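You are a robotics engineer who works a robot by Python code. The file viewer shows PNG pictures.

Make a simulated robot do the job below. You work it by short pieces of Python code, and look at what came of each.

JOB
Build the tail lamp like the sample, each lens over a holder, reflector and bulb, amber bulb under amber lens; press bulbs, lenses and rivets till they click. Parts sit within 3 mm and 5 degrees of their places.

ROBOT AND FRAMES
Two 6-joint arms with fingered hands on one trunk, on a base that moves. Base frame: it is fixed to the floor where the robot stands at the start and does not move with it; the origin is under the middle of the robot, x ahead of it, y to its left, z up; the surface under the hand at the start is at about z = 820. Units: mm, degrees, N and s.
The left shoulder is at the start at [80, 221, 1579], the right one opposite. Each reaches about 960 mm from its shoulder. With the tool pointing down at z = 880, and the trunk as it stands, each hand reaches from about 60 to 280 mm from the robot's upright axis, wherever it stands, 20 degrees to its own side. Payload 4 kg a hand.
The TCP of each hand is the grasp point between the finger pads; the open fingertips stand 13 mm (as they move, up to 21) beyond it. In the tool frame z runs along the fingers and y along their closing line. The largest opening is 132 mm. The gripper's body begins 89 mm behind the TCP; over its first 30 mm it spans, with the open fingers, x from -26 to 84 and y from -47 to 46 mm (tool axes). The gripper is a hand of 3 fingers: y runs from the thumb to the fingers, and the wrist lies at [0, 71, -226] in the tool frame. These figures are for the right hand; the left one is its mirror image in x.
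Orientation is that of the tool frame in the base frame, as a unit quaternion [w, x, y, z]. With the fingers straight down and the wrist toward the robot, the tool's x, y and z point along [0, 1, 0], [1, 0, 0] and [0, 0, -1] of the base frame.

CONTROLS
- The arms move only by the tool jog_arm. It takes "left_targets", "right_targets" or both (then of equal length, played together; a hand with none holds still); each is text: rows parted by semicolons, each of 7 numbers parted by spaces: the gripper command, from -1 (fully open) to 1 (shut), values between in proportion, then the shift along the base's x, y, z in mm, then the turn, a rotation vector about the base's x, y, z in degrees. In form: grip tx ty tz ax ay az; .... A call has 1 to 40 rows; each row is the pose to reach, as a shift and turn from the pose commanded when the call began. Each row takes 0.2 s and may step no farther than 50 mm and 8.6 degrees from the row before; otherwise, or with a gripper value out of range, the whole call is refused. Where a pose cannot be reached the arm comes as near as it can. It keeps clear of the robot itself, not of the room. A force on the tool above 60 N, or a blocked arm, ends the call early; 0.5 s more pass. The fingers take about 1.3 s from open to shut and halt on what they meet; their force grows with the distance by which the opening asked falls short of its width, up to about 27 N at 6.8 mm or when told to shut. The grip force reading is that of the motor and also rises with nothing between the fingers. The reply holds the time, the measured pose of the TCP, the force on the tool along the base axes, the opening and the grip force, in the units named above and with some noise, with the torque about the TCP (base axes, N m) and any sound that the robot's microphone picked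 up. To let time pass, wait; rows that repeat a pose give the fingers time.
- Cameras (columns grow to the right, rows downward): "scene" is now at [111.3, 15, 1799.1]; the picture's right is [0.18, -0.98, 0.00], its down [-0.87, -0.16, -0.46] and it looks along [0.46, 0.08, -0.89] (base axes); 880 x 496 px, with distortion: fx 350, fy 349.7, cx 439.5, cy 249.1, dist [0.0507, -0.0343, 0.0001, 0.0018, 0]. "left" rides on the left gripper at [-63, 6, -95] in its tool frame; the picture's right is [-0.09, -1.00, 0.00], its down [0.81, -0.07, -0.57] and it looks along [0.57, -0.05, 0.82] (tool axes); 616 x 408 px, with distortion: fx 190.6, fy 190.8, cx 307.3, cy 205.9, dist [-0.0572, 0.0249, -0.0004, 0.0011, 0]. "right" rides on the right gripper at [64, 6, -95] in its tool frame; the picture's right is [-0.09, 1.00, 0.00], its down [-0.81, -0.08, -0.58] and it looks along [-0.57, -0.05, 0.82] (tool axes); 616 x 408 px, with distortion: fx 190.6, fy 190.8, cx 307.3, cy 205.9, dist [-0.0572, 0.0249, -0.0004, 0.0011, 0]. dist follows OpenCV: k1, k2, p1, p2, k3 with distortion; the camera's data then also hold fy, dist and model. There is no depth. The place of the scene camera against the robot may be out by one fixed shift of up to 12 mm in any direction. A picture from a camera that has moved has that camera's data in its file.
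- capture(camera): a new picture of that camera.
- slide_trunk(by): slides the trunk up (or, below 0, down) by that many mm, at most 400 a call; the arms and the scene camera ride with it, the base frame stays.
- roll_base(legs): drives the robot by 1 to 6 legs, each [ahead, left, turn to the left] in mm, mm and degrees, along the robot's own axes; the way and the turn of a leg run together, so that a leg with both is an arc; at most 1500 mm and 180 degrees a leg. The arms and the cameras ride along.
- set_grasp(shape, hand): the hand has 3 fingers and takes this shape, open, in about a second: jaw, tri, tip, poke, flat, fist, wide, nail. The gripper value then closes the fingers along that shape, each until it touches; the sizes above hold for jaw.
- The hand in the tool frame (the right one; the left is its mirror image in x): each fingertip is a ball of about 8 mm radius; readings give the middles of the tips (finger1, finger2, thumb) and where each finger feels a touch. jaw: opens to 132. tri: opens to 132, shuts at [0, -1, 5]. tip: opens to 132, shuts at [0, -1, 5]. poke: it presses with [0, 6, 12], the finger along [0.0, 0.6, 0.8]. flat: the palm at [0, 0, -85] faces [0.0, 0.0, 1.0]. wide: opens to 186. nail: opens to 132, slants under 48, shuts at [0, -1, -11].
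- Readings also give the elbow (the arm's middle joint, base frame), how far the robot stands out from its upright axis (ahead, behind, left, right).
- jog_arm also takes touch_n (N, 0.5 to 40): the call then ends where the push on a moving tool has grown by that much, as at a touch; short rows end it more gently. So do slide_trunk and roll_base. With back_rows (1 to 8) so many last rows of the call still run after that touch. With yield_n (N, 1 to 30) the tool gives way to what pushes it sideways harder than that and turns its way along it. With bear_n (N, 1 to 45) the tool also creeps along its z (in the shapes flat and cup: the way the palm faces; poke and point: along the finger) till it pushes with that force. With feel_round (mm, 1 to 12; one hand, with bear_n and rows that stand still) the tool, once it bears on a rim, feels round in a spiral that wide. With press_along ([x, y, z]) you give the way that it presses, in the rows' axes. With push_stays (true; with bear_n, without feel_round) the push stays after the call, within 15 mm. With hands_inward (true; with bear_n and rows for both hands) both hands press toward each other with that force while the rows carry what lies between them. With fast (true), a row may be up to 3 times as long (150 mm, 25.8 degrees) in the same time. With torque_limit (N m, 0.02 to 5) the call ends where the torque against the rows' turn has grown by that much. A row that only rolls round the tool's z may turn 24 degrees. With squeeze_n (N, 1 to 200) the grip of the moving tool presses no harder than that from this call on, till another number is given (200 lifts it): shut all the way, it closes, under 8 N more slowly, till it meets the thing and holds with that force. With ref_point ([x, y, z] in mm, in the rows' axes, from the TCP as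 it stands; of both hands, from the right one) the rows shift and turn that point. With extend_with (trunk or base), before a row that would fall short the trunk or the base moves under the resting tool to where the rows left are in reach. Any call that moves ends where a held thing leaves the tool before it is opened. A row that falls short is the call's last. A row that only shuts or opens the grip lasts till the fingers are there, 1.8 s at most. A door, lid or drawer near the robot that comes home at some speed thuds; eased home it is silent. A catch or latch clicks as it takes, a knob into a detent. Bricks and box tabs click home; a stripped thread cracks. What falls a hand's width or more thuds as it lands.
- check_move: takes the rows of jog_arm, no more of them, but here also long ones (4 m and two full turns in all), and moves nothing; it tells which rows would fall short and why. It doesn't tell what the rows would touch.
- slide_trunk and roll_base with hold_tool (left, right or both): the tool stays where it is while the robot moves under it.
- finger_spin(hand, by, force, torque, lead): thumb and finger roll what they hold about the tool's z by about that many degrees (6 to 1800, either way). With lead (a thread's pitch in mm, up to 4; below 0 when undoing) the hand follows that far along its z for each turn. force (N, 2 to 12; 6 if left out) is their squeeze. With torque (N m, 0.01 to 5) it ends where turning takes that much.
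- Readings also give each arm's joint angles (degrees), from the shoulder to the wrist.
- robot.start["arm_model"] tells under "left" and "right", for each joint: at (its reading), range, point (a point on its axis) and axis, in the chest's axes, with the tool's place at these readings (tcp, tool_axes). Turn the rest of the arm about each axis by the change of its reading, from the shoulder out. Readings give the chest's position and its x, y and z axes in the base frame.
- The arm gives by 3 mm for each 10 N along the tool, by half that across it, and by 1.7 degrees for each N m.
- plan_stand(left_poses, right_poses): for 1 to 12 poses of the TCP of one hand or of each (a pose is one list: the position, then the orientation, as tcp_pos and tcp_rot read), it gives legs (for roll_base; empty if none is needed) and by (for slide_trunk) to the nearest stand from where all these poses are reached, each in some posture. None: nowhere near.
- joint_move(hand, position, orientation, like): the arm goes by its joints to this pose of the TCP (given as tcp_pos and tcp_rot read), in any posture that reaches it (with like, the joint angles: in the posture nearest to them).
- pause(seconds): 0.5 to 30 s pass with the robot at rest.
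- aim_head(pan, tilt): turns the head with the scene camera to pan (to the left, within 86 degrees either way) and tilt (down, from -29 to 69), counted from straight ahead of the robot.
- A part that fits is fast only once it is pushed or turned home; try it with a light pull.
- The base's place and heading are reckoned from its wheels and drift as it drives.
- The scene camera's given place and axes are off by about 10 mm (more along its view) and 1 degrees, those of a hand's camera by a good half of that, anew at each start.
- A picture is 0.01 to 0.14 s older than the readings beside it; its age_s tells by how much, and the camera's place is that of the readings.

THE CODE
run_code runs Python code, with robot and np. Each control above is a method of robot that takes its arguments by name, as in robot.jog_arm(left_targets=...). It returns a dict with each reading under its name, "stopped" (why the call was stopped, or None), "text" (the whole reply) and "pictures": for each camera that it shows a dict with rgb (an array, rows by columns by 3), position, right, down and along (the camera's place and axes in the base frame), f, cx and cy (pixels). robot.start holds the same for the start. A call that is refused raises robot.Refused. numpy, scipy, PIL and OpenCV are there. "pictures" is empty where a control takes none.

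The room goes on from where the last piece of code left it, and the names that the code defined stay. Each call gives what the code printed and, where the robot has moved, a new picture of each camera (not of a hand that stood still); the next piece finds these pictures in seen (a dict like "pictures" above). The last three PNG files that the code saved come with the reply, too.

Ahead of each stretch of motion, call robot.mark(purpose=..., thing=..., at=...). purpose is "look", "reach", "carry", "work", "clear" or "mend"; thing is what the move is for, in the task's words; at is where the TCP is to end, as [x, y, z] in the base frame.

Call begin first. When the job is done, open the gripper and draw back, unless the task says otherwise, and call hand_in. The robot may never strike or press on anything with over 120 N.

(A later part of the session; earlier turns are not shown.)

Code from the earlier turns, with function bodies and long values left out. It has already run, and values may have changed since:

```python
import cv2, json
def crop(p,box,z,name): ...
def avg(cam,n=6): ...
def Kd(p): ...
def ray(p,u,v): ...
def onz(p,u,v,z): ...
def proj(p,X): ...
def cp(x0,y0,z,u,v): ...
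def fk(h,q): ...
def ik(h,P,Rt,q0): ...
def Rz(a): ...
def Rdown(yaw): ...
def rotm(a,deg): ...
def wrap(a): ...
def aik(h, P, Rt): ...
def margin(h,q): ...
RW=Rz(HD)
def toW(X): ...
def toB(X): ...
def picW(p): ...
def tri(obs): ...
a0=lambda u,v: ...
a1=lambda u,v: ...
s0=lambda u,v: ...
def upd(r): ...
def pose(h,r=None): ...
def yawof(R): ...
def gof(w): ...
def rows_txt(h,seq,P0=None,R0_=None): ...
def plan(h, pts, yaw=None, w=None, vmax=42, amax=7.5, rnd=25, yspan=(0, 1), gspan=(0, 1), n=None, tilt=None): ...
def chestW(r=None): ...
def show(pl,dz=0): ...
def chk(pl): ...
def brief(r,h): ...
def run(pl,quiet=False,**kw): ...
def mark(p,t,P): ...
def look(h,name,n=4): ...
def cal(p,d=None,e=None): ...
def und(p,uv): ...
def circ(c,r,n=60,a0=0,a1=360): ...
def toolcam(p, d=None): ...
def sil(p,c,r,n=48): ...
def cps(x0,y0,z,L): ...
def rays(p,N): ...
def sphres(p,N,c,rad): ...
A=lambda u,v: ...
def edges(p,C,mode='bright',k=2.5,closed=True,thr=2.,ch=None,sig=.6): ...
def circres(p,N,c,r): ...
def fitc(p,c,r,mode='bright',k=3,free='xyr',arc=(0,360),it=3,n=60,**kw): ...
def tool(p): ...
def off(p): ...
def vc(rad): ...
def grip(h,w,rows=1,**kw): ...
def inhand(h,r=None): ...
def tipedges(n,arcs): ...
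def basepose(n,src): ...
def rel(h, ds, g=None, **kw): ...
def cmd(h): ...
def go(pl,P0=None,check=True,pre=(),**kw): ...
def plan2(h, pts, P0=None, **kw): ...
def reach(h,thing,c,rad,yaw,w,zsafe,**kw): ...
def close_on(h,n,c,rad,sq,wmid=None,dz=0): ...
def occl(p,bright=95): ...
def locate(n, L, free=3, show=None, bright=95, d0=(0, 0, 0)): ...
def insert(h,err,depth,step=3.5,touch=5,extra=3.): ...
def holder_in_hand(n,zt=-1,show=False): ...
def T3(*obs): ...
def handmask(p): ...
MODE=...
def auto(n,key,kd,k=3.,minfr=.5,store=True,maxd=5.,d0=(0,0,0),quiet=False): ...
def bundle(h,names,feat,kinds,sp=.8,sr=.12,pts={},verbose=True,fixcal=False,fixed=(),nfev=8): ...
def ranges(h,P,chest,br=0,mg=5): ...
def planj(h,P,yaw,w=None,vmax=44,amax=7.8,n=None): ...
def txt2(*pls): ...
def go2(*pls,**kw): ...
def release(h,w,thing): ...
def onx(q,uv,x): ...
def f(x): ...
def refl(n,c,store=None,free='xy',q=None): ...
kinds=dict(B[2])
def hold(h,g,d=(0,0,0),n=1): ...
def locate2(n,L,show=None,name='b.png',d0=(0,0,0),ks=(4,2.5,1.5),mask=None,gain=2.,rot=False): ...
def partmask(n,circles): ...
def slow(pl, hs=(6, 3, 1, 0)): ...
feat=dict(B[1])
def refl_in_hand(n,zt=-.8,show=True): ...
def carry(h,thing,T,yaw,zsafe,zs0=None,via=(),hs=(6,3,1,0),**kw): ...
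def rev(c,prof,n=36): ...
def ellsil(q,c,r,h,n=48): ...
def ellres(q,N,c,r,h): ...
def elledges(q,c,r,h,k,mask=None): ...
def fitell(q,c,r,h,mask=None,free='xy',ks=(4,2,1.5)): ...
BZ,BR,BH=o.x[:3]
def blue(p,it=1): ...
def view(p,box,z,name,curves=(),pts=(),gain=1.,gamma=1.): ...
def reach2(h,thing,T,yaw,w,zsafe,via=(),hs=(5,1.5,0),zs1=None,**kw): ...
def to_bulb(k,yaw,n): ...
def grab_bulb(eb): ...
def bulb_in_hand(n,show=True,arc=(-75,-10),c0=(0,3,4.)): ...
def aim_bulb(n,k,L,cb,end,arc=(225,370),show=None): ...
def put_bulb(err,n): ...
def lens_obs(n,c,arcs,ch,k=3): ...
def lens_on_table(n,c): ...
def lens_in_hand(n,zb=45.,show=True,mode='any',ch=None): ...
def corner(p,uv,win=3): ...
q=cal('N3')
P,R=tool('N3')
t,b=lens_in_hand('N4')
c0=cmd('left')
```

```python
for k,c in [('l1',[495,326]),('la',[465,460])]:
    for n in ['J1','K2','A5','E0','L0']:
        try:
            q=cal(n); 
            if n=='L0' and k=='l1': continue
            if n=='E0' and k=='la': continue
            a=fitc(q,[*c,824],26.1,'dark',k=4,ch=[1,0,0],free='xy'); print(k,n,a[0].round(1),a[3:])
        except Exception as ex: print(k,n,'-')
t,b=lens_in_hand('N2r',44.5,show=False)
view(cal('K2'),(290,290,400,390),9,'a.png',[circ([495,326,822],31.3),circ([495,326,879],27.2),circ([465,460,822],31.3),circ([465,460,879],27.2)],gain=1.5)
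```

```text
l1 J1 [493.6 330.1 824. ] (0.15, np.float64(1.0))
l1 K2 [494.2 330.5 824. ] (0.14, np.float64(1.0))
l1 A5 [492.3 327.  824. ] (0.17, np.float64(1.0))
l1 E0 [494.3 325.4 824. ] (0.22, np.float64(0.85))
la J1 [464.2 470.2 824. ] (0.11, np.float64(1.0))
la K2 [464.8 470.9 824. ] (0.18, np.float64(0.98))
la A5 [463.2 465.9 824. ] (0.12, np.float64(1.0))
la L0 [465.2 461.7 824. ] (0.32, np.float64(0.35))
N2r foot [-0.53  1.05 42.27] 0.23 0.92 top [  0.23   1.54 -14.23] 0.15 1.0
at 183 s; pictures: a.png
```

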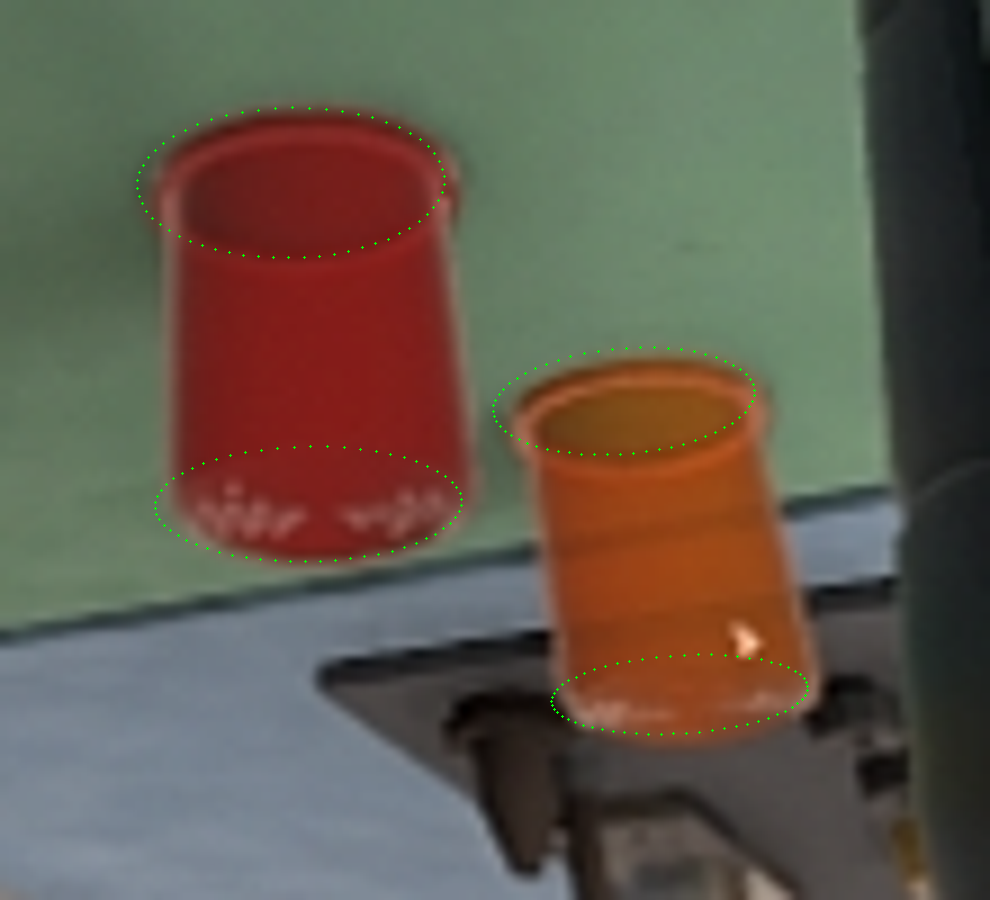

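```python
feat['l1']=np.array([493.8,328.5]); feat['la']=np.array([464.5,466.5])
release('left',72,'clear lens')
P0=cmd('left'); TL=np.r_[feat['l1'],865]-Rdown(-130)@[0,1.8,0]
pL=slow(plan2('left',[P0+[0,0,48],[TL[0],TL[1],920],TL+[0,0,9]],P0=P0,yaw=-130,w=78,yspan=(.1,.85),gspan=(.1,.7)),(5,1.5,0))
P0=cmd('right'); T=np.r_[feat['s3']-[.9,.4],921]-Rdown(162)@[-.4,1.05,0]
pR=slow(plan2('right',[[475,-55,962],[T[0]+2,T[1],960],T+[0,0,12]],P0=P0,yaw=162,yspan=(0,.85),rnd=22,n=len(pL['seq'])-3),(8,4,1.5,0))
print([q[1].round().tolist() for q in pR['seq']]); print([q[1].round().tolist() for q in pL['seq']])
mark('carry','red lens',T); r=go2(pL,pR)
look('right','O1r'); look('left','O1'); t,b=lens_in_hand('O1r',43)
el=lens_on_table('O1',feat['l1'])
view(cal('O1r'),(180,0,420,260),4.2,'b.png',gain=2)
```

```text
left t 184.2 P [389.6 -89.3 891.3] yaw -169.8 z [ 0.001  0.006 -1.   ] F [-0.3 -0.4 -0.1] w 70.8 gf 0.1 q [-53.7, 3.7, 0.0, 102.0, -35.5, -86.3, -120.3] chest 1431.8
  > left_mean force: [-0.23, 0.47, -1.07]
  > right_mean force: [-0.21, 0.06, 0.07]
  > right_touch: [[9.1, 27.2, 4.5], [-8.8, 29.3, 5.5], [0.1, -24.8, 3.3]]
  > left joints allow a turn about the tool's z of: [40.0, -50.0]
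[[594.0, -298.0, 951.0], [583.0, -275.0, 952.0], [569.0, -246.0, 953.0], [555.0, -217.0, 954.0], [540.0, -188.0, 956.0], [526.0, -159.0, 957.0], [512.0, -130.0, 958.0], [498.0, -101.0, 960.0], [483.0, -72.0, 961.0], [460.0, -50.0, 962.0], [430.0, -37.0, 961.0], [400.0, -26.0, 958.0], [388.0, -21.0, 944.0], [387.0, -21.0, 933.0], [387.0, -21.0, 929.0], [387.0, -21.0, 925.0], [387.0, -21.0, 922.0], [387.0, -21.0, 921.0]]
[[389.0, -90.0, 908.0], [392.0, -76.0, 934.0], [402.0, -36.0, 937.0], [413.0, 4.0, 935.0], [423.0, 44.0, 933.0], [433.0, 84.0, 931.0], [443.0, 124.0, 929.0], [453.0, 164.0, 928.0], [463.0, 204.0, 926.0], [473.0, 244.0, 924.0], [483.0, 284.0, 922.0], [493.0, 322.0, 913.0], [495.0, 330.0, 888.0], [495.0, 330.0, 874.0], [495.0, 330.0, 870.0], [495.0, 330.0, 866.0], [495.0, 330.0, 865.0]]
left t 188.9 P [495.8 330.9 864.4] yaw -130.1 z [ 0.004 -0.005 -1.   ] F [ 1.  -0.7 -0.9] w 76.6 gf 0.0 q [8.7, -1.1, 0.0, 103.1, -26.2, -71.4, -137.1] chest 1431.7
  > right_touch: [[9.0, 28.0, 5.0], [-9.0, 28.5, 5.4], [0.0, -25.9, 3.5]]
  > left joints allow a turn about the tool's z of: [20.0, -70.0]
  > right joints allow a turn about the tool's z of: [40.0, -40.0]
right t 188.9 P [387.2 -21.1 920.5] yaw 162.3 z [-0.004  0.    -1.   ] F [-0.3 -0.2 -0.7] w 48.0 gf 17.9 q [-42.7, -6.8, 0.0, 118.5, -33.9, -89.4, -125.9] chest 1431.7
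  > right_touch: [[9.0, 28.0, 5.0], [-9.0, 28.5, 5.4], [0.0, -25.9, 3.5]]
  > left joints allow a turn about the tool's z of: [20.0, -70.0]
  > right joints allow a turn about the tool's z of: [40.0, -40.0]
O1r foot [ 0.32  1.09 42.61] 0.14 1.0 top [ -0.14   1.29 -13.89] 0.12 0.9
O1 [492.3 327.8 822. ] 0.61 59 in tool [ 0.95  4.84 42.69]
at 189 s; pictures: scene, right, left, a.png, O1.png, b.png
```

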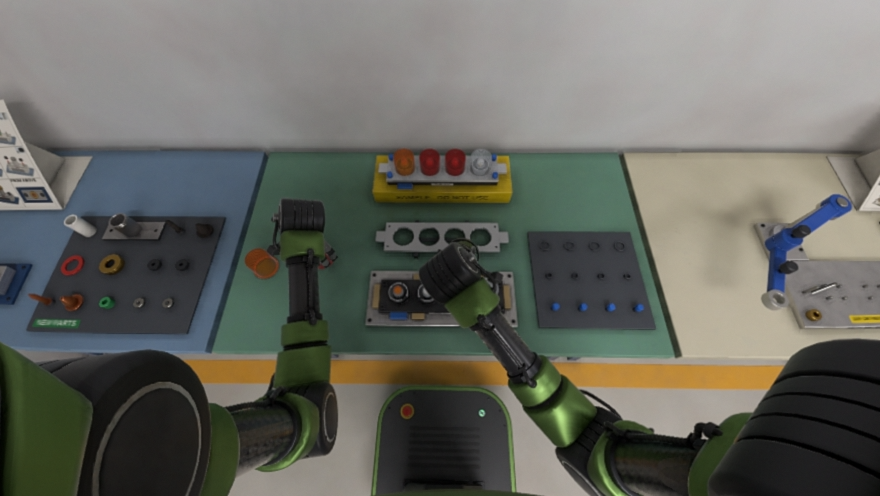

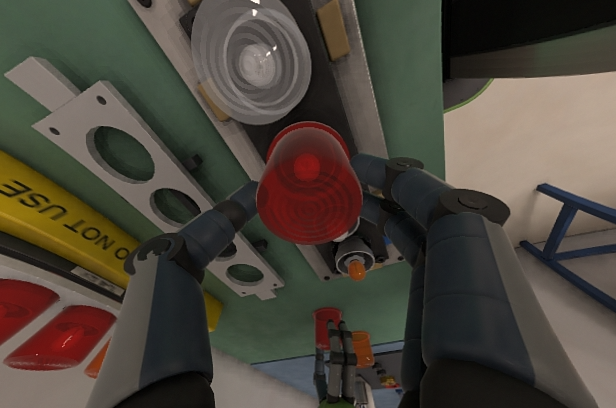

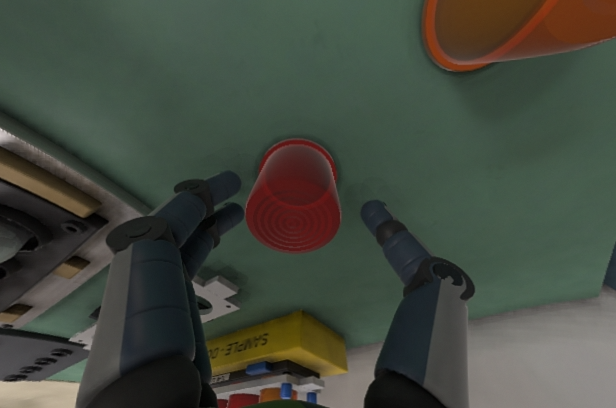

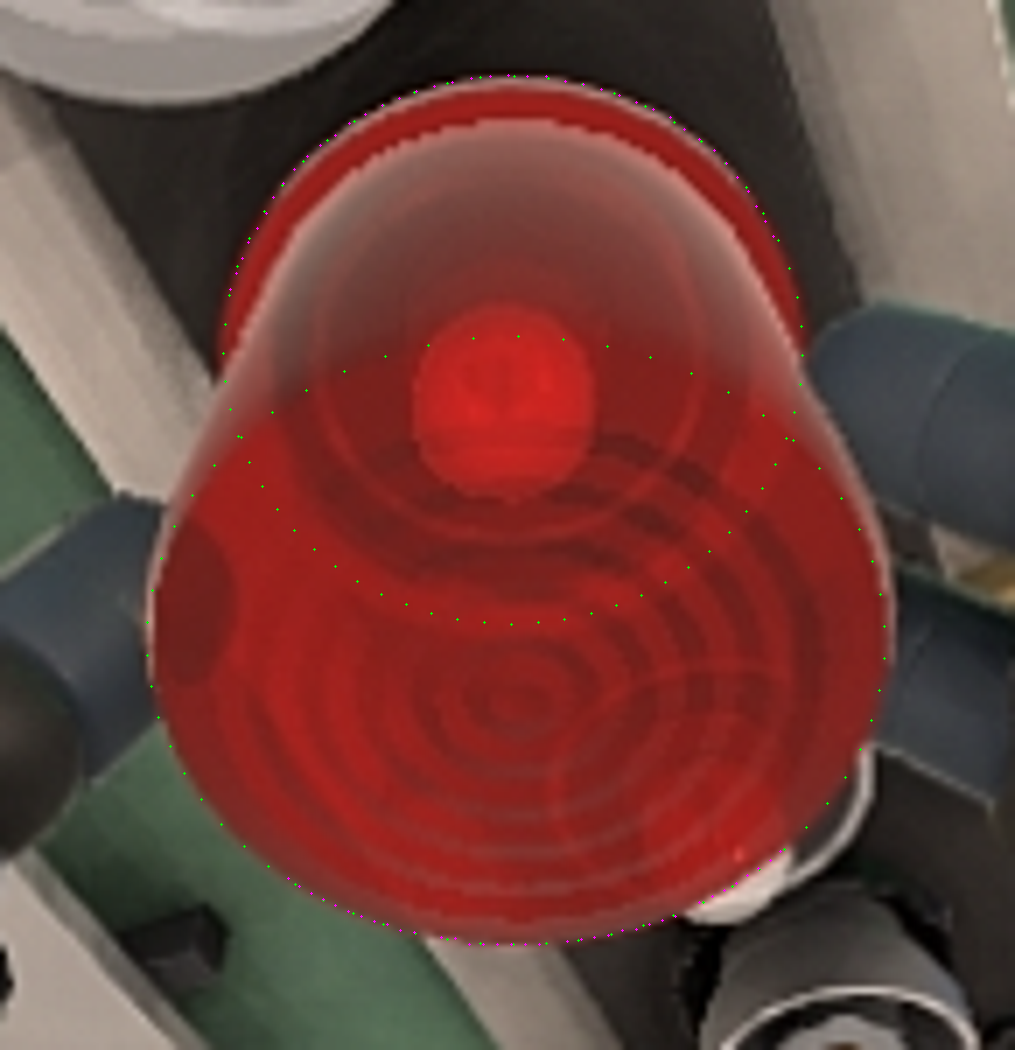

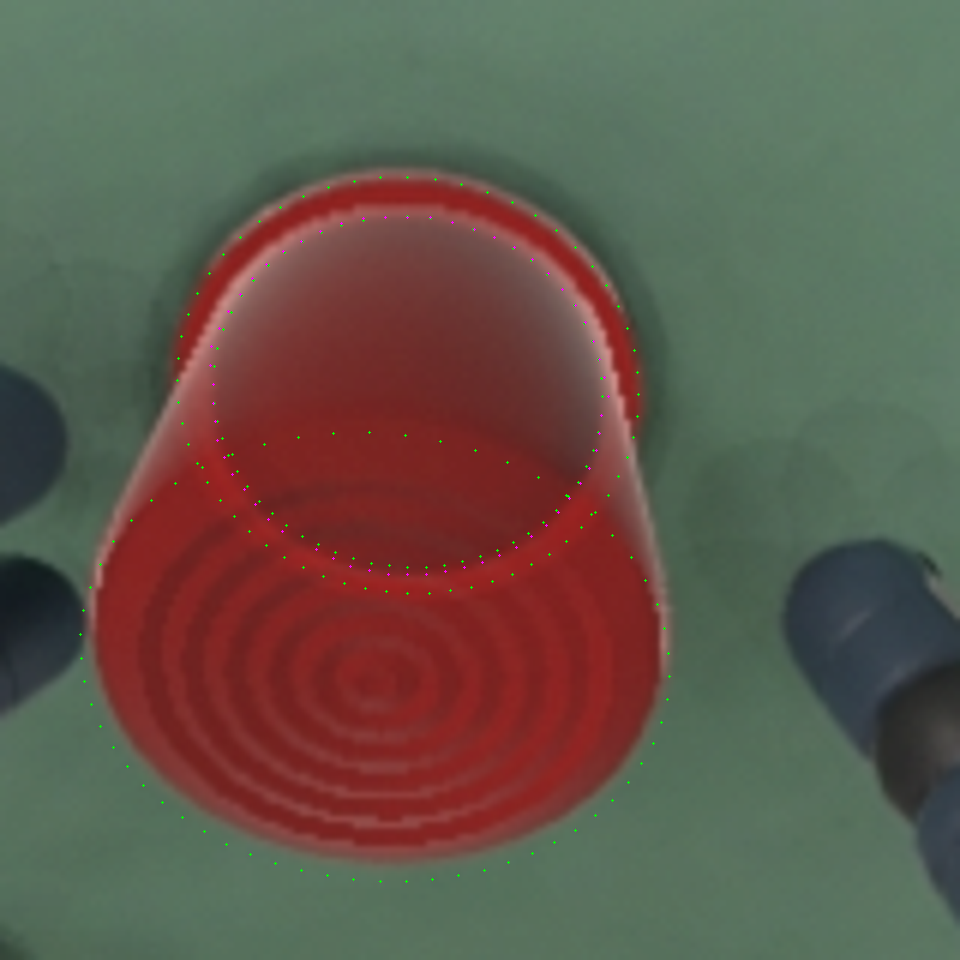

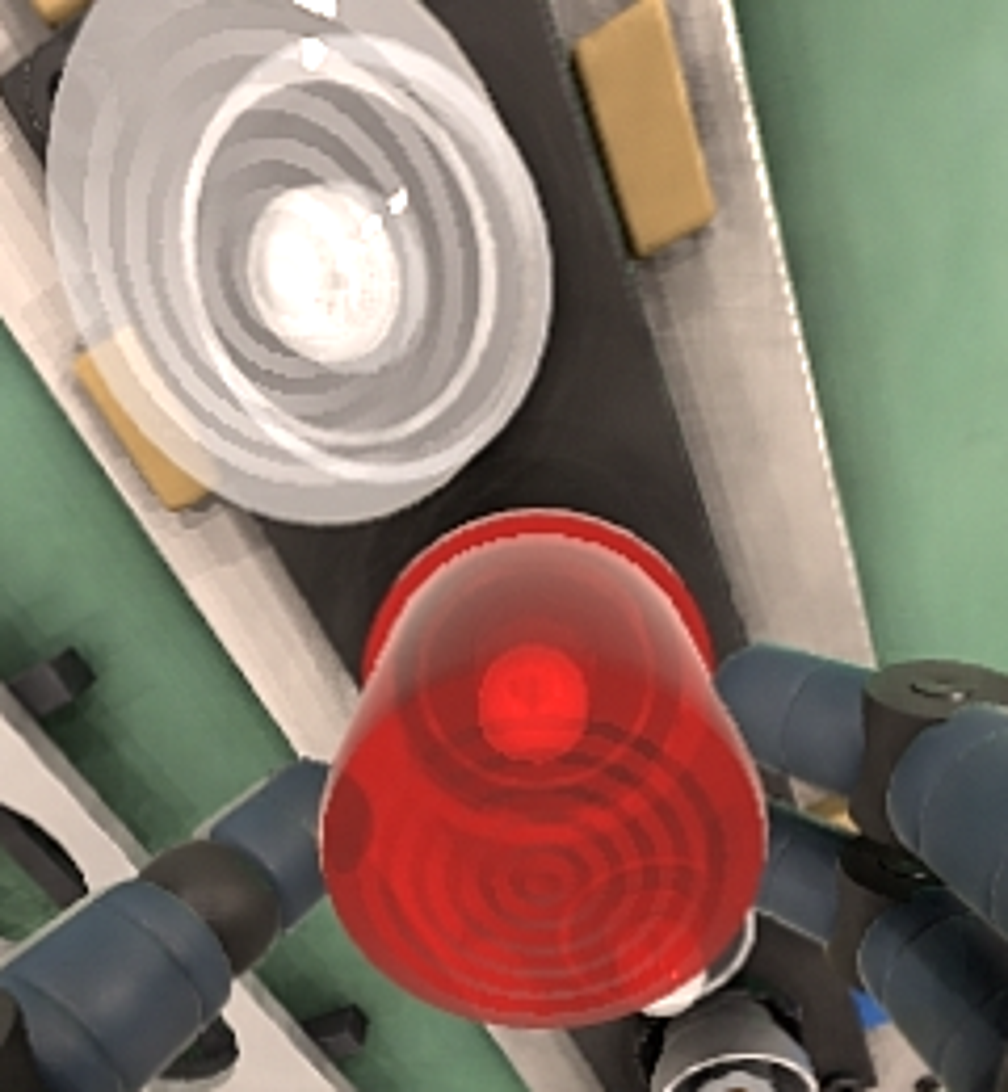

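```python
t,b=lens_in_hand('O1r',43,show=False); q=cal('O1r'); P,R=tool('O1r')
d=locate2('O1r',[('z4','bz'),('k1','bh'),('k2','bh')])
for free in ['xy','xyz']:
    c1,uv,e,fr=fitell(q,np.r_[feat['s3'],884],BR,BH,ks=(3,1.5,1.2),free=free); print('bulb3',(c1-np.r_[feat['s3'],884]).round(2),e,fr)
c1,uv,e,fr=fitell(q,np.r_[feat['s1'],884],BR,BH,ks=(3,1.5,1.2)); print('bulb1',(c1-np.r_[feat['s1'],884]).round(2),e,fr)
c,rr,uv,e,fr=fitc(q,np.r_[feat['s4'],901],27.2,'bright',k=3,ch=[0,0,1],arc=(10,130),free='xy'); print('lens4 top',(c[:2]-feat['s4']).round(2),e,fr)
print('foot',(P+R@b-np.r_[feat['s3'],854]).round(2),'cam-cmd',(P-cmd('right')).round(2),'tcp-cmd',(pose('right')[0]-cmd('right')).round(2))
```

```text
O1r foot [ 0.32  1.09 42.61] 0.14 1.0 top [ -0.14   1.29 -13.89] 0.12 0.9
shift [ 0.58 -0.23  0.01] n 96 in 0.99
   z4bz [-0.1 -0. ] 47   k1bh [ 0.1 -0.1] 24   k2bh [-0.1  0.2] 24
bulb3 [ 0.47 -0.77  0.  ] 0.25 1.0
bulb3 [ 0.64 -0.39 -1.04] 0.24 1.0
bulb1 [ 0.57 -1.64  0.  ] 0.24 0.96
lens4 top [0.74 0.37] 0.17 0.88
foot [-0.5 -0.4 24.5] cam-cmd [ 1.    0.65 -0.08] tcp-cmd [ 0.64  0.27 -0.69]
at 189 s; pictures: scene
```

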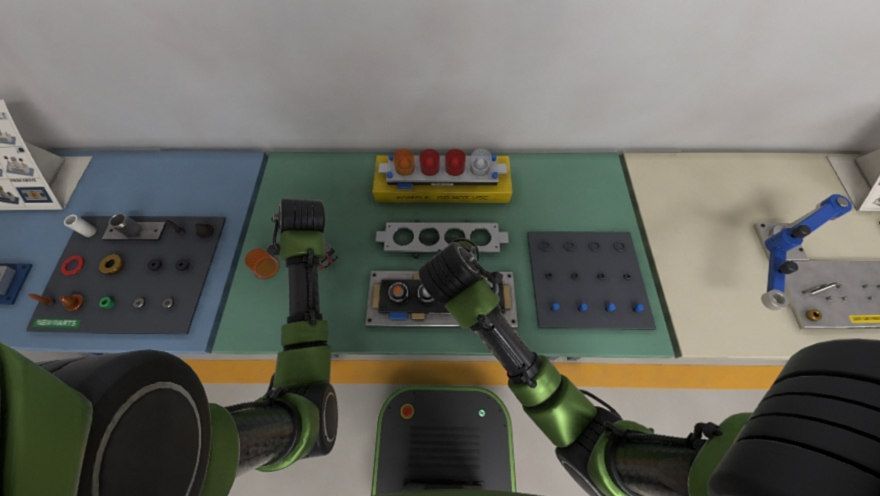

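```python
mark('work','red lens',[387.2,-21.1,887])
r=insert('right',[-0.8,-0.2,5],29,touch=6,step=4.5)
print(r['text'])
```

```text
right t 191.5 P [387.1 -20.1 887.8] yaw 162.3 z [-0.004  0.    -1.   ] F [ 0.5  2.2 -0.2] w 48.0 gf 17.8 q [-42.5, -7.8, 0.0, 113.8, -34.0, -84.7, -122.9] chest 1431.6
  > right_touch: [[9.2, 27.5, 4.9], [-8.9, 27.2, 5.1], [0.1, -26.2, 3.2]]
  > right joints allow a turn about the tool's z of: [50.0, -40.0]
  > heard: snap
  > stopped in row 9 (right hand): the force on the tool changed by as much as was asked; the commanded pose now lies on the row's line, as far along as the tool got
  STOPPED stopped in row 9 (right hand): the force on the tool changed by as much as was asked; the commanded pose now lies on the row's line, as far along as the tool got
clock: 191.5
left_tcp_pos: [427.6, 446.9, 864.4]
left_tcp_rot: [0.001, 0.988, -0.156, 0.003]
left_ft_force: [0.0, 0.4, -0.4]
left_wrist_torque: [0.01, 0.01, 0.01]
left_width: 76.6
left_gripper_force: 0.0
left_shape: jaw
left_fingertips: [[-12.5, 45.4, 5.0], [12.9, 45.7, 5.7], [0.7, -47.9, 4.9]]
left_joint angles: [8.6, -1.1, 0.0, 103.1, -26.2, -71.5, -137.1]
left_elbow: [106.4, 204.3, 1058.5]
right_tcp_pos: [459.4, 80.7, 887.8]
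right_tcp_rot: [0.002, 0.734, -0.679, -0.001]
right_ft_force: [-0.4, 2.2, -0.2]
right_wrist_torque: [0.01, -0.02, -0.04]
right_width: 48.0
right_gripper_force: 17.8
right_shape: jaw
right_fingertips: [[11.8, 31.5, 5.2], [-12.1, 31.5, 5.8], [-0.2, -32.1, 3.7]]
right_touch: [[9.2, 27.5, 4.9], [-8.9, 27.2, 5.1], [0.1, -26.2, 3.2]]
right_joint angles: [-42.5, -7.8, 0.0, 113.8, -34.0, -84.7, -122.9]
right_elbow: [242.8, -235.0, 1056.6]
right joints allow a turn about the tool's z of: [50.0, -40.0]
trunk travel left (down, up): [-685.0, 155.0]
robot x, y, heading: [93.4, -47.0, 22.2]
stands out: [554.0, 290.0, 396.0, 321.0]
chest position: [94.4, -46.5, 1431.6]
chest axes: [[0.9249, 0.3802, -0.0017], [-0.3802, 0.9249, -0.0008], [0.0012, 0.0014, 1.0]]
head pan, tilt: [0.1, 64.0]
heard: snap
stopped in row 9 (right hand): the force on the tool changed by as much as was asked; the commanded pose now lies on the row's line, as far along as the tool got
at 192 s; pictures: scene, right
```

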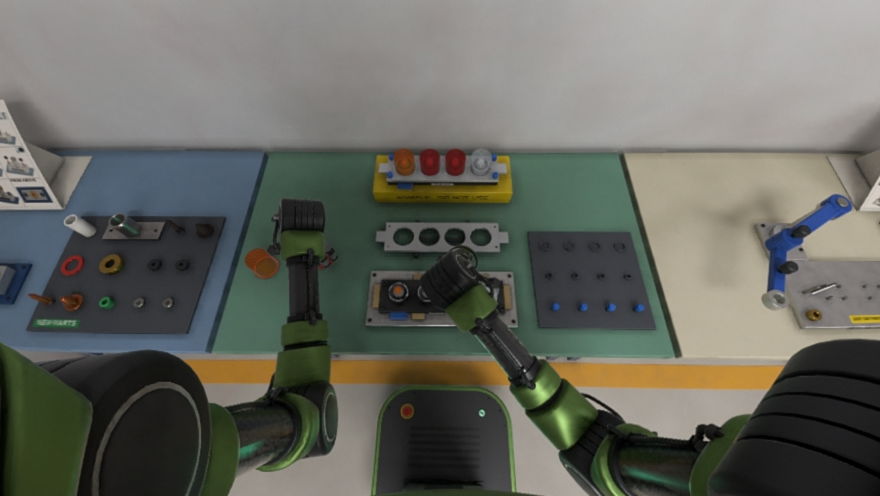

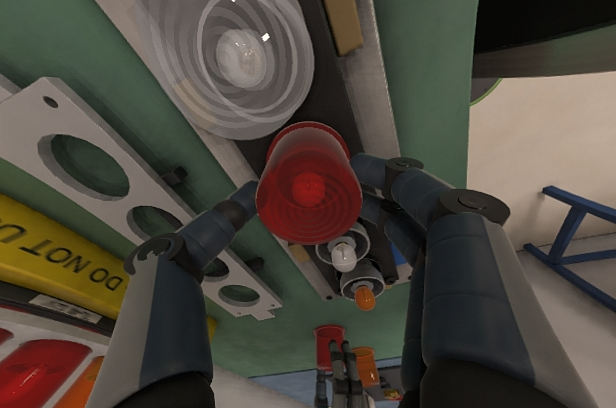

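```python
mark('work','red lens',pose('right')[0]+[0,0,1])
r=rel('right',[[0,0,1.3]]*3)
Fz=(np.array(r['right_ft_force'])@RW)[2]; print('pull',Fz)
if Fz<-1.2:
    mark('reach','red lens',pose('left')[0])
    d=pose('left')[1]@np.array([1.5,3.,0]); d[2]=0
    r=go2(hold('right',[gof(72)]*3),hold('left',[gof(70),gof(66),1.],d),squeeze_n=18)
```

```text
right t 192.2 P [387.  -20.2 888. ] yaw 162.3 z [-0.004  0.    -1.   ] F [-0.2  2.  -3.7] w 48.0 gf 17.3 q [-42.6, -7.8, 0.0, 113.9, -34.0, -84.8, -122.9] chest 1431.6
  > left_mean force: [0.14, 0.01, 0.03]
  > right_mean force: [-1.19, 2.4, -3.06]
  > right_touch: [[9.2, 27.2, 5.5], [-9.1, 26.1, 4.8], [-0.2, -26.3, 4.0]]
  > right joints allow a turn about the tool's z of: [50.0, -40.0]
pull -3.6999999999999997
right t 194.6 P [386.8 -20.3 887.9] yaw 162.3 z [-0.004  0.    -1.   ] F [-0.4 -0.1  0.2] w 71.7 gf 0.1 q [-42.6, -7.8, 0.0, 113.8, -34.1, -84.7, -122.8] chest 1431.7
  > left_mean force: [0.18, -0.11, 0.0]
  > left_touch: [[-11.2, 28.8, 5.7], [8.7, 25.7, 5.4], [-1.0, -25.7, 3.0]]
  > right_mean force: [-0.09, 0.12, 0.1]
  > left joints allow a turn about the tool's z of: [30.0, -70.0]
  > right joints allow a turn about the tool's z of: [50.0, -40.0]
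left t 194.6 P [494.5 328.1 863.5] yaw -130.1 z [ 0.004 -0.005 -1.   ] F [-0.2  0.3  0.1] w 48.2 gf 17.8 q [8.1, -1.4, 0.0, 103.4, -26.5, -71.7, -136.7] chest 1431.7
  > left_mean force: [0.18, -0.11, 0.0]
  > left_touch: [[-11.2, 28.8, 5.7], [8.7, 25.7, 5.4], [-1.0, -25.7, 3.0]]
  > right_mean force: [-0.09, 0.12, 0.1]
  > left joints allow a turn about the tool's z of: [30.0, -70.0]
  > right joints allow a turn about the tool's z of: [50.0, -40.0]
at 195 s; pictures: scene, right, left
```

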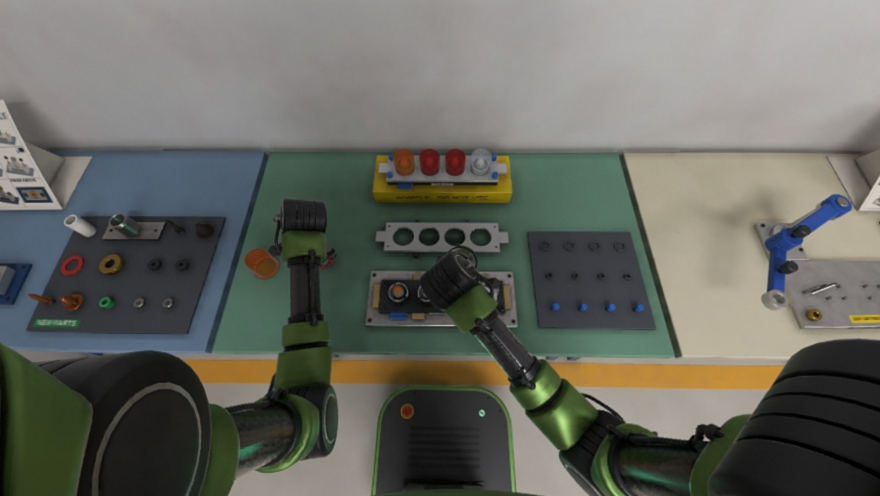

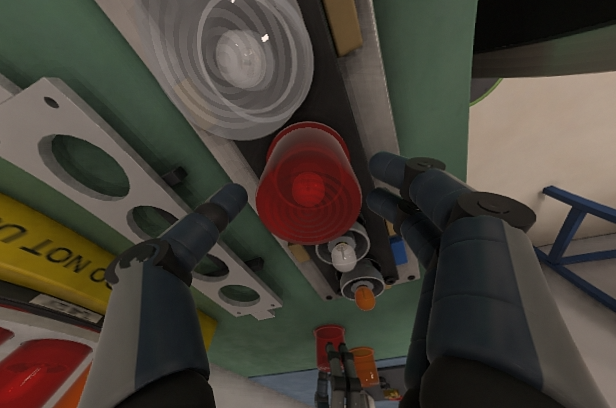

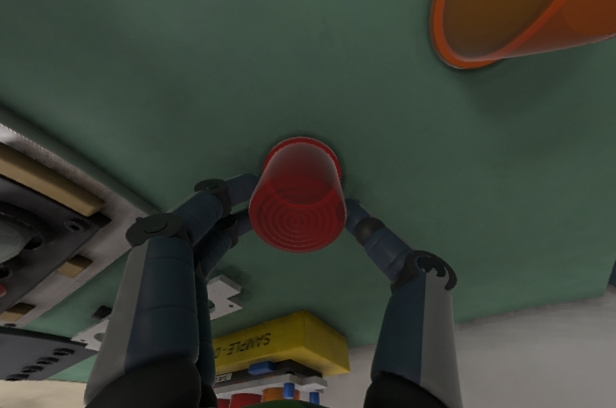

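```python
look('left','Ll1b')
t,b=lens_in_hand('Ll1b',42.5)
for P in ([551,15,846],[551,15,925],[387,14,925],[387,14,859],[450,-200,950]): print(P,ranges('right',P,1432),ranges('left',P,1432))
for P in ([386,48,960],[386,48,889],[440,110,960],[495,328,960]): print(P,ranges('left',P,1432))
```

```text
Ll1b foot [-0.56  1.87 44.72] 0.23 0.95 top [  0.24   2.27 -11.78] 0.15 1.0
[551, 15, 846] [[85, 195]] [[-255, -215], [-190, -85]]
[551, 15, 925] [[110, 195]] [[-255, -215], [-190, -110]]
[387, 14, 925] [[135, 205]] [[-255, -225], [-200, -130]]
[387, 14, 859] [[120, 205]] [[-255, -225], [-200, -120]]
[450, -200, 950] [[105, 170]] [[-255, -240], [-215, -130]]
[386, 48, 960] [[-255, -225], [-195, -135]]
[386, 48, 889] [[-255, -220], [-195, -120]]
[440, 110, 960] [[-255, -210], [-180, -120]]
[495, 328, 960] [[-245, -180], [-150, -85]]
at 195 s; pictures: a.png
```

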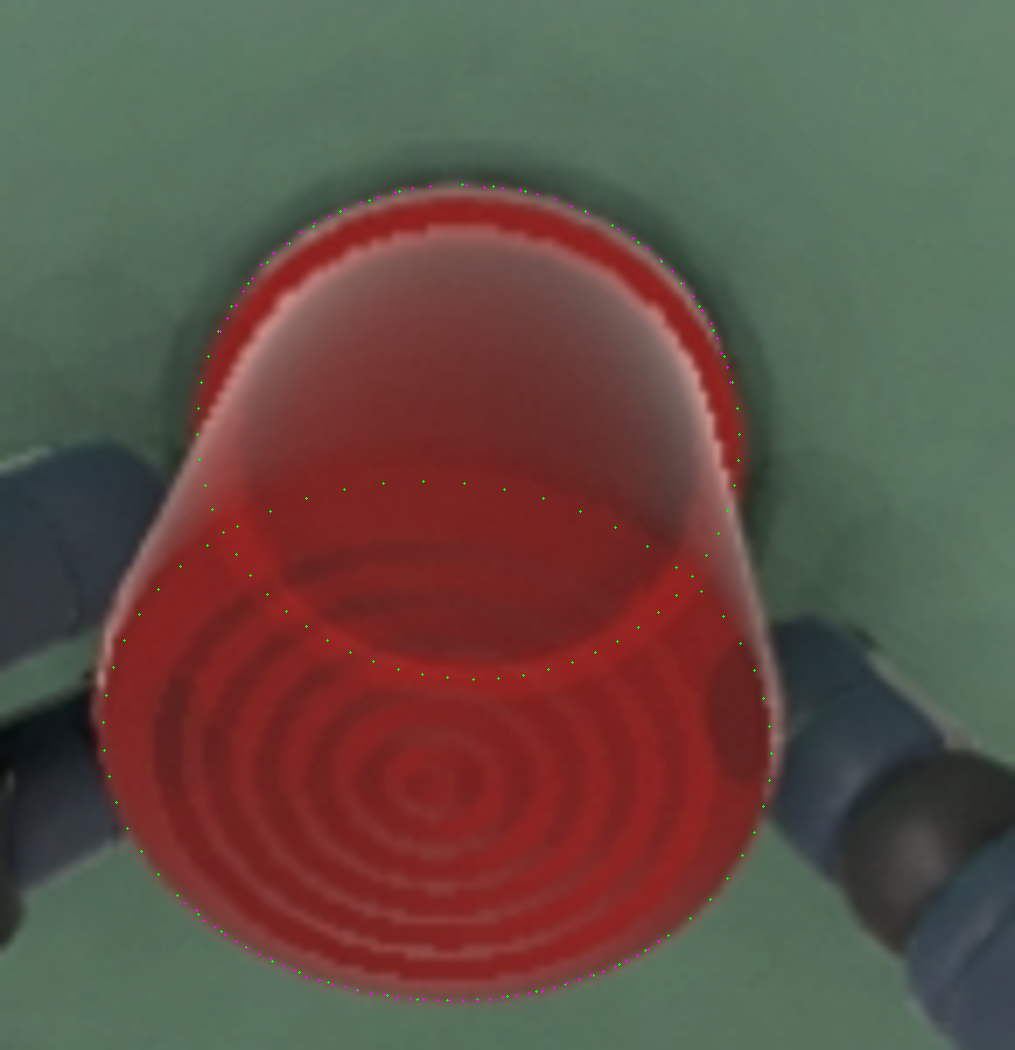

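```python
print({k:np.round(v,1) for k,v in feat.items() if k[0] in 'rso'}); print(kinds)
yl=-160; T=np.r_[feat['s2'][:2],921.]-np.r_[(Rdown(yl)@[-.3,1.9,0])[:2],0]
P0=cmd('left')
pl=slow(plan2('left',[[P0[0],P0[1],964],[T[0],T[1],964],T+[0,0,10]],P0=P0,yaw=yl,yspan=(.15,.9)),(6,3,1,0))
P0r=cmd('right'); Tr=np.array([365.,-318.6,880])+np.r_[-(Rdown(135)@[0,vc(7),0])[:2],0]
pr=slow(plan2('right',[[P0r[0],P0r[1],952],[Tr[0],Tr[1],935],Tr+[0,0,9]],P0=P0r,yaw=135,w=34,yspan=(.15,.9),gspan=(.25,.8)),(5,1.5,0))
print(len(pl['seq']),len(pr['seq']),T,Tr,vc(7))
for a,b in zip(pl['seq'],pr['seq']): print(a[1].round(0),b[1].round(0),round(b[0],2))
print(robot.check_move(**txt2(pl,pr))['text'][:300])
```

```text
{'s2': array([386.2,  47.7]), 's1': array([385.4, 115.7]), 's4': array([387.5, -88.2]), 's3': array([386.9, -20.2]), 'o1': array([ 358.1, -126.8]), 'o2': array([ 418.2, -126.5]), 'o3': array([355.6, 153.7]), 'o4': array([414.8, 154.4]), 'r1': array([ 364.4, -254.9]), 'r2': array([ 365.1, -318.4]), 'r3': array([ 366., -384.]), 'r4': array([ 367., -448.])}
{'ho': array([855.40736432,  11.87316455]), 'hi': array([855.58775029,   5.45011662]), 'g': array([835.47367876,  12.45446166]), 'si': array([857.72321342,  11.71767447]), 'so': array([854.08014392,  24.64771473]), 'ft': array([848.91854045,  21.23000682]), 'bz': array([844.01369889,  28.42692225]), 'bh': array([844.07694557,   2.94381123]), 'bo': array([850.45590185,   2.92739079]), 'hs': array([871.6299432,  11.9504646]), 'rt': array([856.43410597,   5.73422915]), 'fi': array([849.42740883,  20.34770485]), 'fs': array([871.8,  21.1]), 'hb': array([871.65,   5.45])}
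16 15 [388.04377923  48.11572168 921.        ] [ 366.80312229 -320.40312229  880.        ] 2.55
[495. 328. 880.] [388. -21. 904.] -0.09
[495. 328. 913.] [388. -22. 934.] -0.09
[493. 324. 952.] [385. -54. 950.] -0.09
[480. 290. 964.] [383. -92. 948.] -0.02
[466. 252. 964.] [ 380. -129.  946.] 0.08
[451. 214. 964.] [ 377. -167.  944.] 0.18
[437. 177. 964.] [ 375. -205.  942.] 0.28
[423. 139. 964.] [ 372. -243.  939.] 0.39
[408. 101. 964.] [ 370. -280.  937.] 0.48
[394.  64. 962.] [ 367. -315.  926.] 0.48
[388.  48. 944.] [ 367. -320.  902.] 0.48
[388.  48. 931.] [ 367. -320.  889.] 0.48
[388.  48. 927.] [ 367. -320.  885.] 0.48
[388.  48. 924.] [ 367. -320.  882.] 0.48
[388.  48. 922.] [ 367. -320.  880.] 0.48
every row is in reach
left fingertips at the last pose, as now bent (base frame): [[401.0, 130.0, 916.0], [419.0, 114.0, 916.0], [457.0, 165.0, 918.0]]
right fingertips at the last pose, as now bent (base frame): [[509.0, -199.0, 875.0], [518.0, -177.0, 875.0], [596.0, -223.0, 876.0]]
at 195 s; pictures: scene
```

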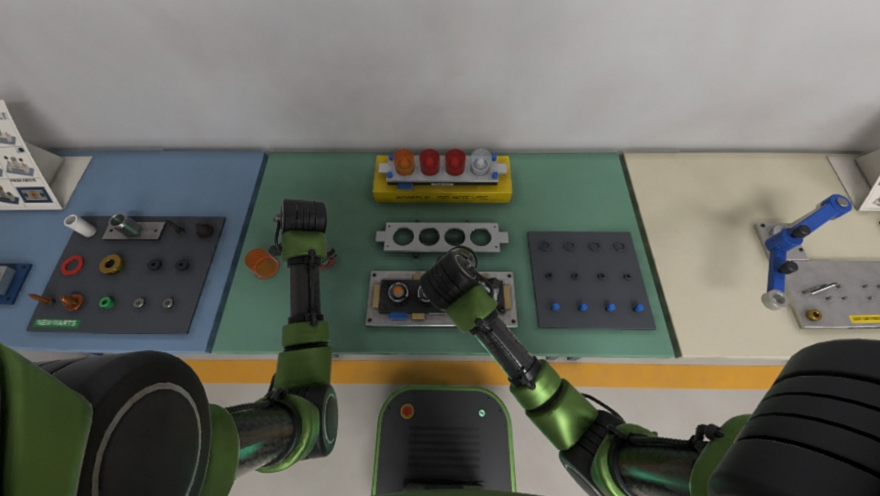

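```python
mark('carry','red lens',T)
r=go2(pl,pr)
look('left','Ll1c'); look('right','Rr2a')
t,b=lens_in_hand('Ll1c',44.7,show=False)
P,R=tool('Ll1c'); print('foot W',(P+R@b).round(1),'top',(P+R@t).round(1))
print(MODE)
view(cal('Ll1c'),(180,60,440,320),4,'a.png',[circ(np.r_[feat[s][:2],854.08],24.65) for s in('s1','s2','s3')]+[circ(np.r_[feat[s][:2],871.8],21.1) for s in('s1','s2')],gain=2.)
```

```text
left t 198.9 P [386.3  47.3 922.3] yaw -159.6 z [ 0.003 -0.003 -1.   ] F [ 0.1 -0.7 -0.7] w 47.9 gf 18.3 q [-39.5, -9.0, 0.0, 120.7, -33.6, -88.8, -126.5] chest 1433.4
  > left_touch: [[-10.5, 27.5, 4.9], [8.7, 25.2, 5.9], [-0.9, -24.6, 3.1]]
  > left joints allow a turn about the tool's z of: [40.0, -40.0]
  > right joints allow a turn about the tool's z of: [70.0, -20.0]
right t 198.9 P [ 365.  -320.9  879.1] yaw 134.7 z [ 0.003 -0.004 -1.   ] F [-0.7  0.3 -0.5] w 33.3 gf 0.0 q [11.8, -21.5, 0.0, 123.8, -22.6, -68.7, -144.5] chest 1433.4
  > left_touch: [[-10.5, 27.5, 4.9], [8.7, 25.2, 5.9], [-0.9, -24.6, 3.1]]
  > left joints allow a turn about the tool's z of: [40.0, -40.0]
  > right joints allow a turn about the tool's z of: [70.0, -20.0]
Ll1c foot [-0.66  1.71 44.61] 0.12 1.0 top [  0.28   2.26 -11.89] 0.21 0.82
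foot W [383.6  48.7 876.4] top [383.3  47.8 932.9]
{'ho': ('bright', [1, 0, 0]), 'hs': ('bright', [1, 0, 0]), 'si': ('ridge', None), 'so': ('ridge', None), 'g': ('ridge', None), 'ft': ('ridge', [1, 0, 0]), 'lf': ('any', None), 'bz': ('dark', [1, 0, 0]), 'bo': ('dark', None), 'bh': ('dark', None), 'rt': ('bright', [1, 1, 0]), 'fo': ('bright', [1, 0, 0]), 'fi': ('dark', [1, 0, 0]), 'fb': ('dark', [1, 0, 0]), 'fs': ('dark', [1, 0, 0]), 'hb': ('dark', [1, 0, 0])}
at 199 s; pictures: scene, right, left, a.png
```

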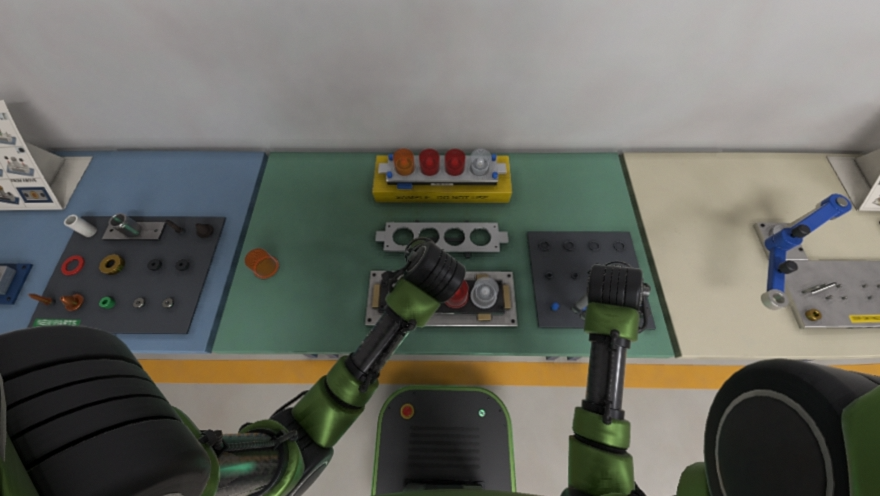

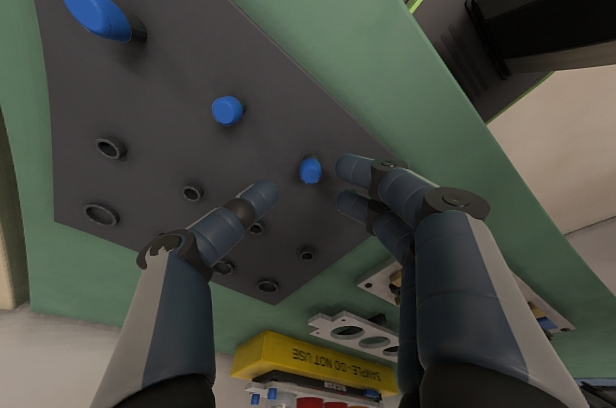

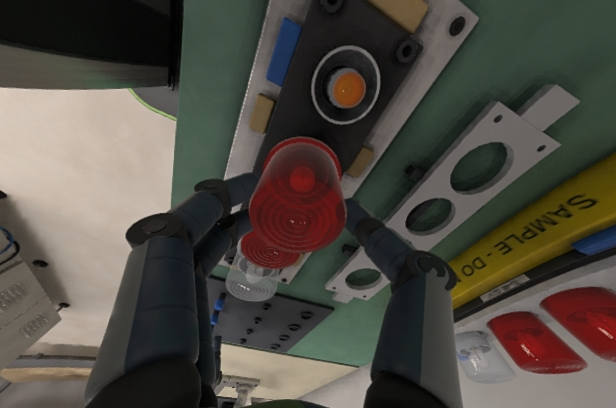

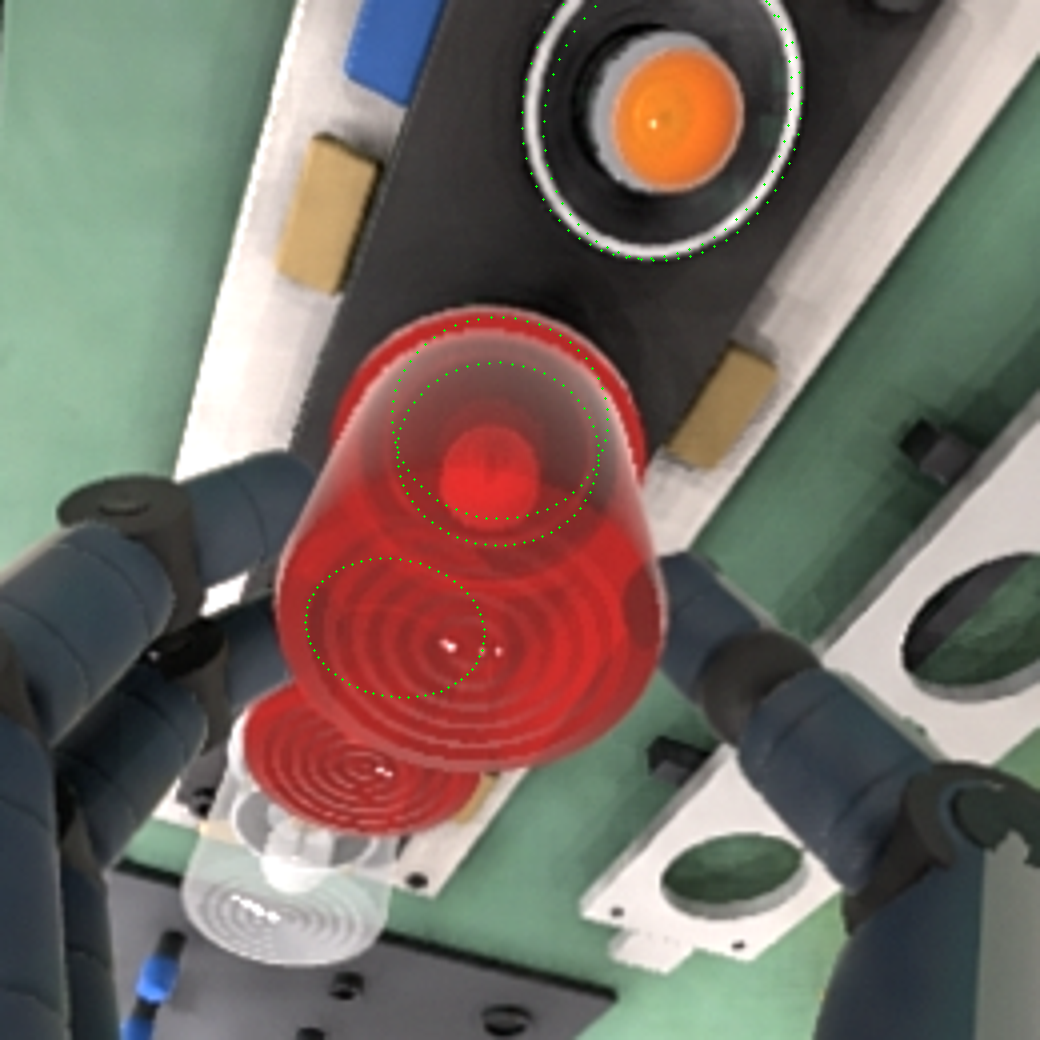

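```python
pm=partmask('Ll1c',[(b,31.4),(t,27.6)])
d1=locate2('Ll1c',[('s1','fs'),('o3','bo'),('o4','bo')],mask=pm,show=(280,0,440,160))
d2=locate2('Ll1c',[('s1','fs'),('o3','bo'),('o4','bo'),('z1','bz'),('z2','bz'),('k3','bh'),('k4','bh')],mask=pm)
q=cal('Ll1c')
c,r_,uv,e,fr=fitc(q,np.r_[feat['s1'][:2],871.8]+d1,21.1,'dark',k=2,free='xyz',ch=[1,0,0]); print('s1 rim',c.round(1),r_,e,fr)
foot=P+R@b
print('foot-s2',(foot[:2]-feat['s2'][:2]).round(2),'err',(foot[:2]-feat['s2'][:2]-d1[:2]).round(2),(foot[:2]-feat['s2'][:2]-d2[:2]).round(2),'cmd',cmd('left').round(1),'P',P.round(1))
```

```text
shift [-1.62  0.94 -4.56] n 81 in 0.96
   s1fs [-0.1 -0.1] 48   o3bo [-0.3 -0. ] 8   o4bo [0.4 0.2] 24
shift [-1.99  1.43 -1.68] n 185 in 0.89
   s1fs [-0. -0.] 35   o4bo [-0.1 -0.8] 22   z1bz [0.  0.2] 46   z2bz [ 0.8 -0.2] 35   k3bh [-0.4  0.3] 24   k4bh [-0.6  0.6] 22
s1 rim [383.8 116.5 866.8] 21.1 0.08 1.0
foot-s2 [-2.54  0.98] err [-0.92  0.04] [-0.55 -0.45] cmd [388.1  48.  921.1] P [385.3  48.8 921. ]
at 199 s; pictures: scene, b.png
```

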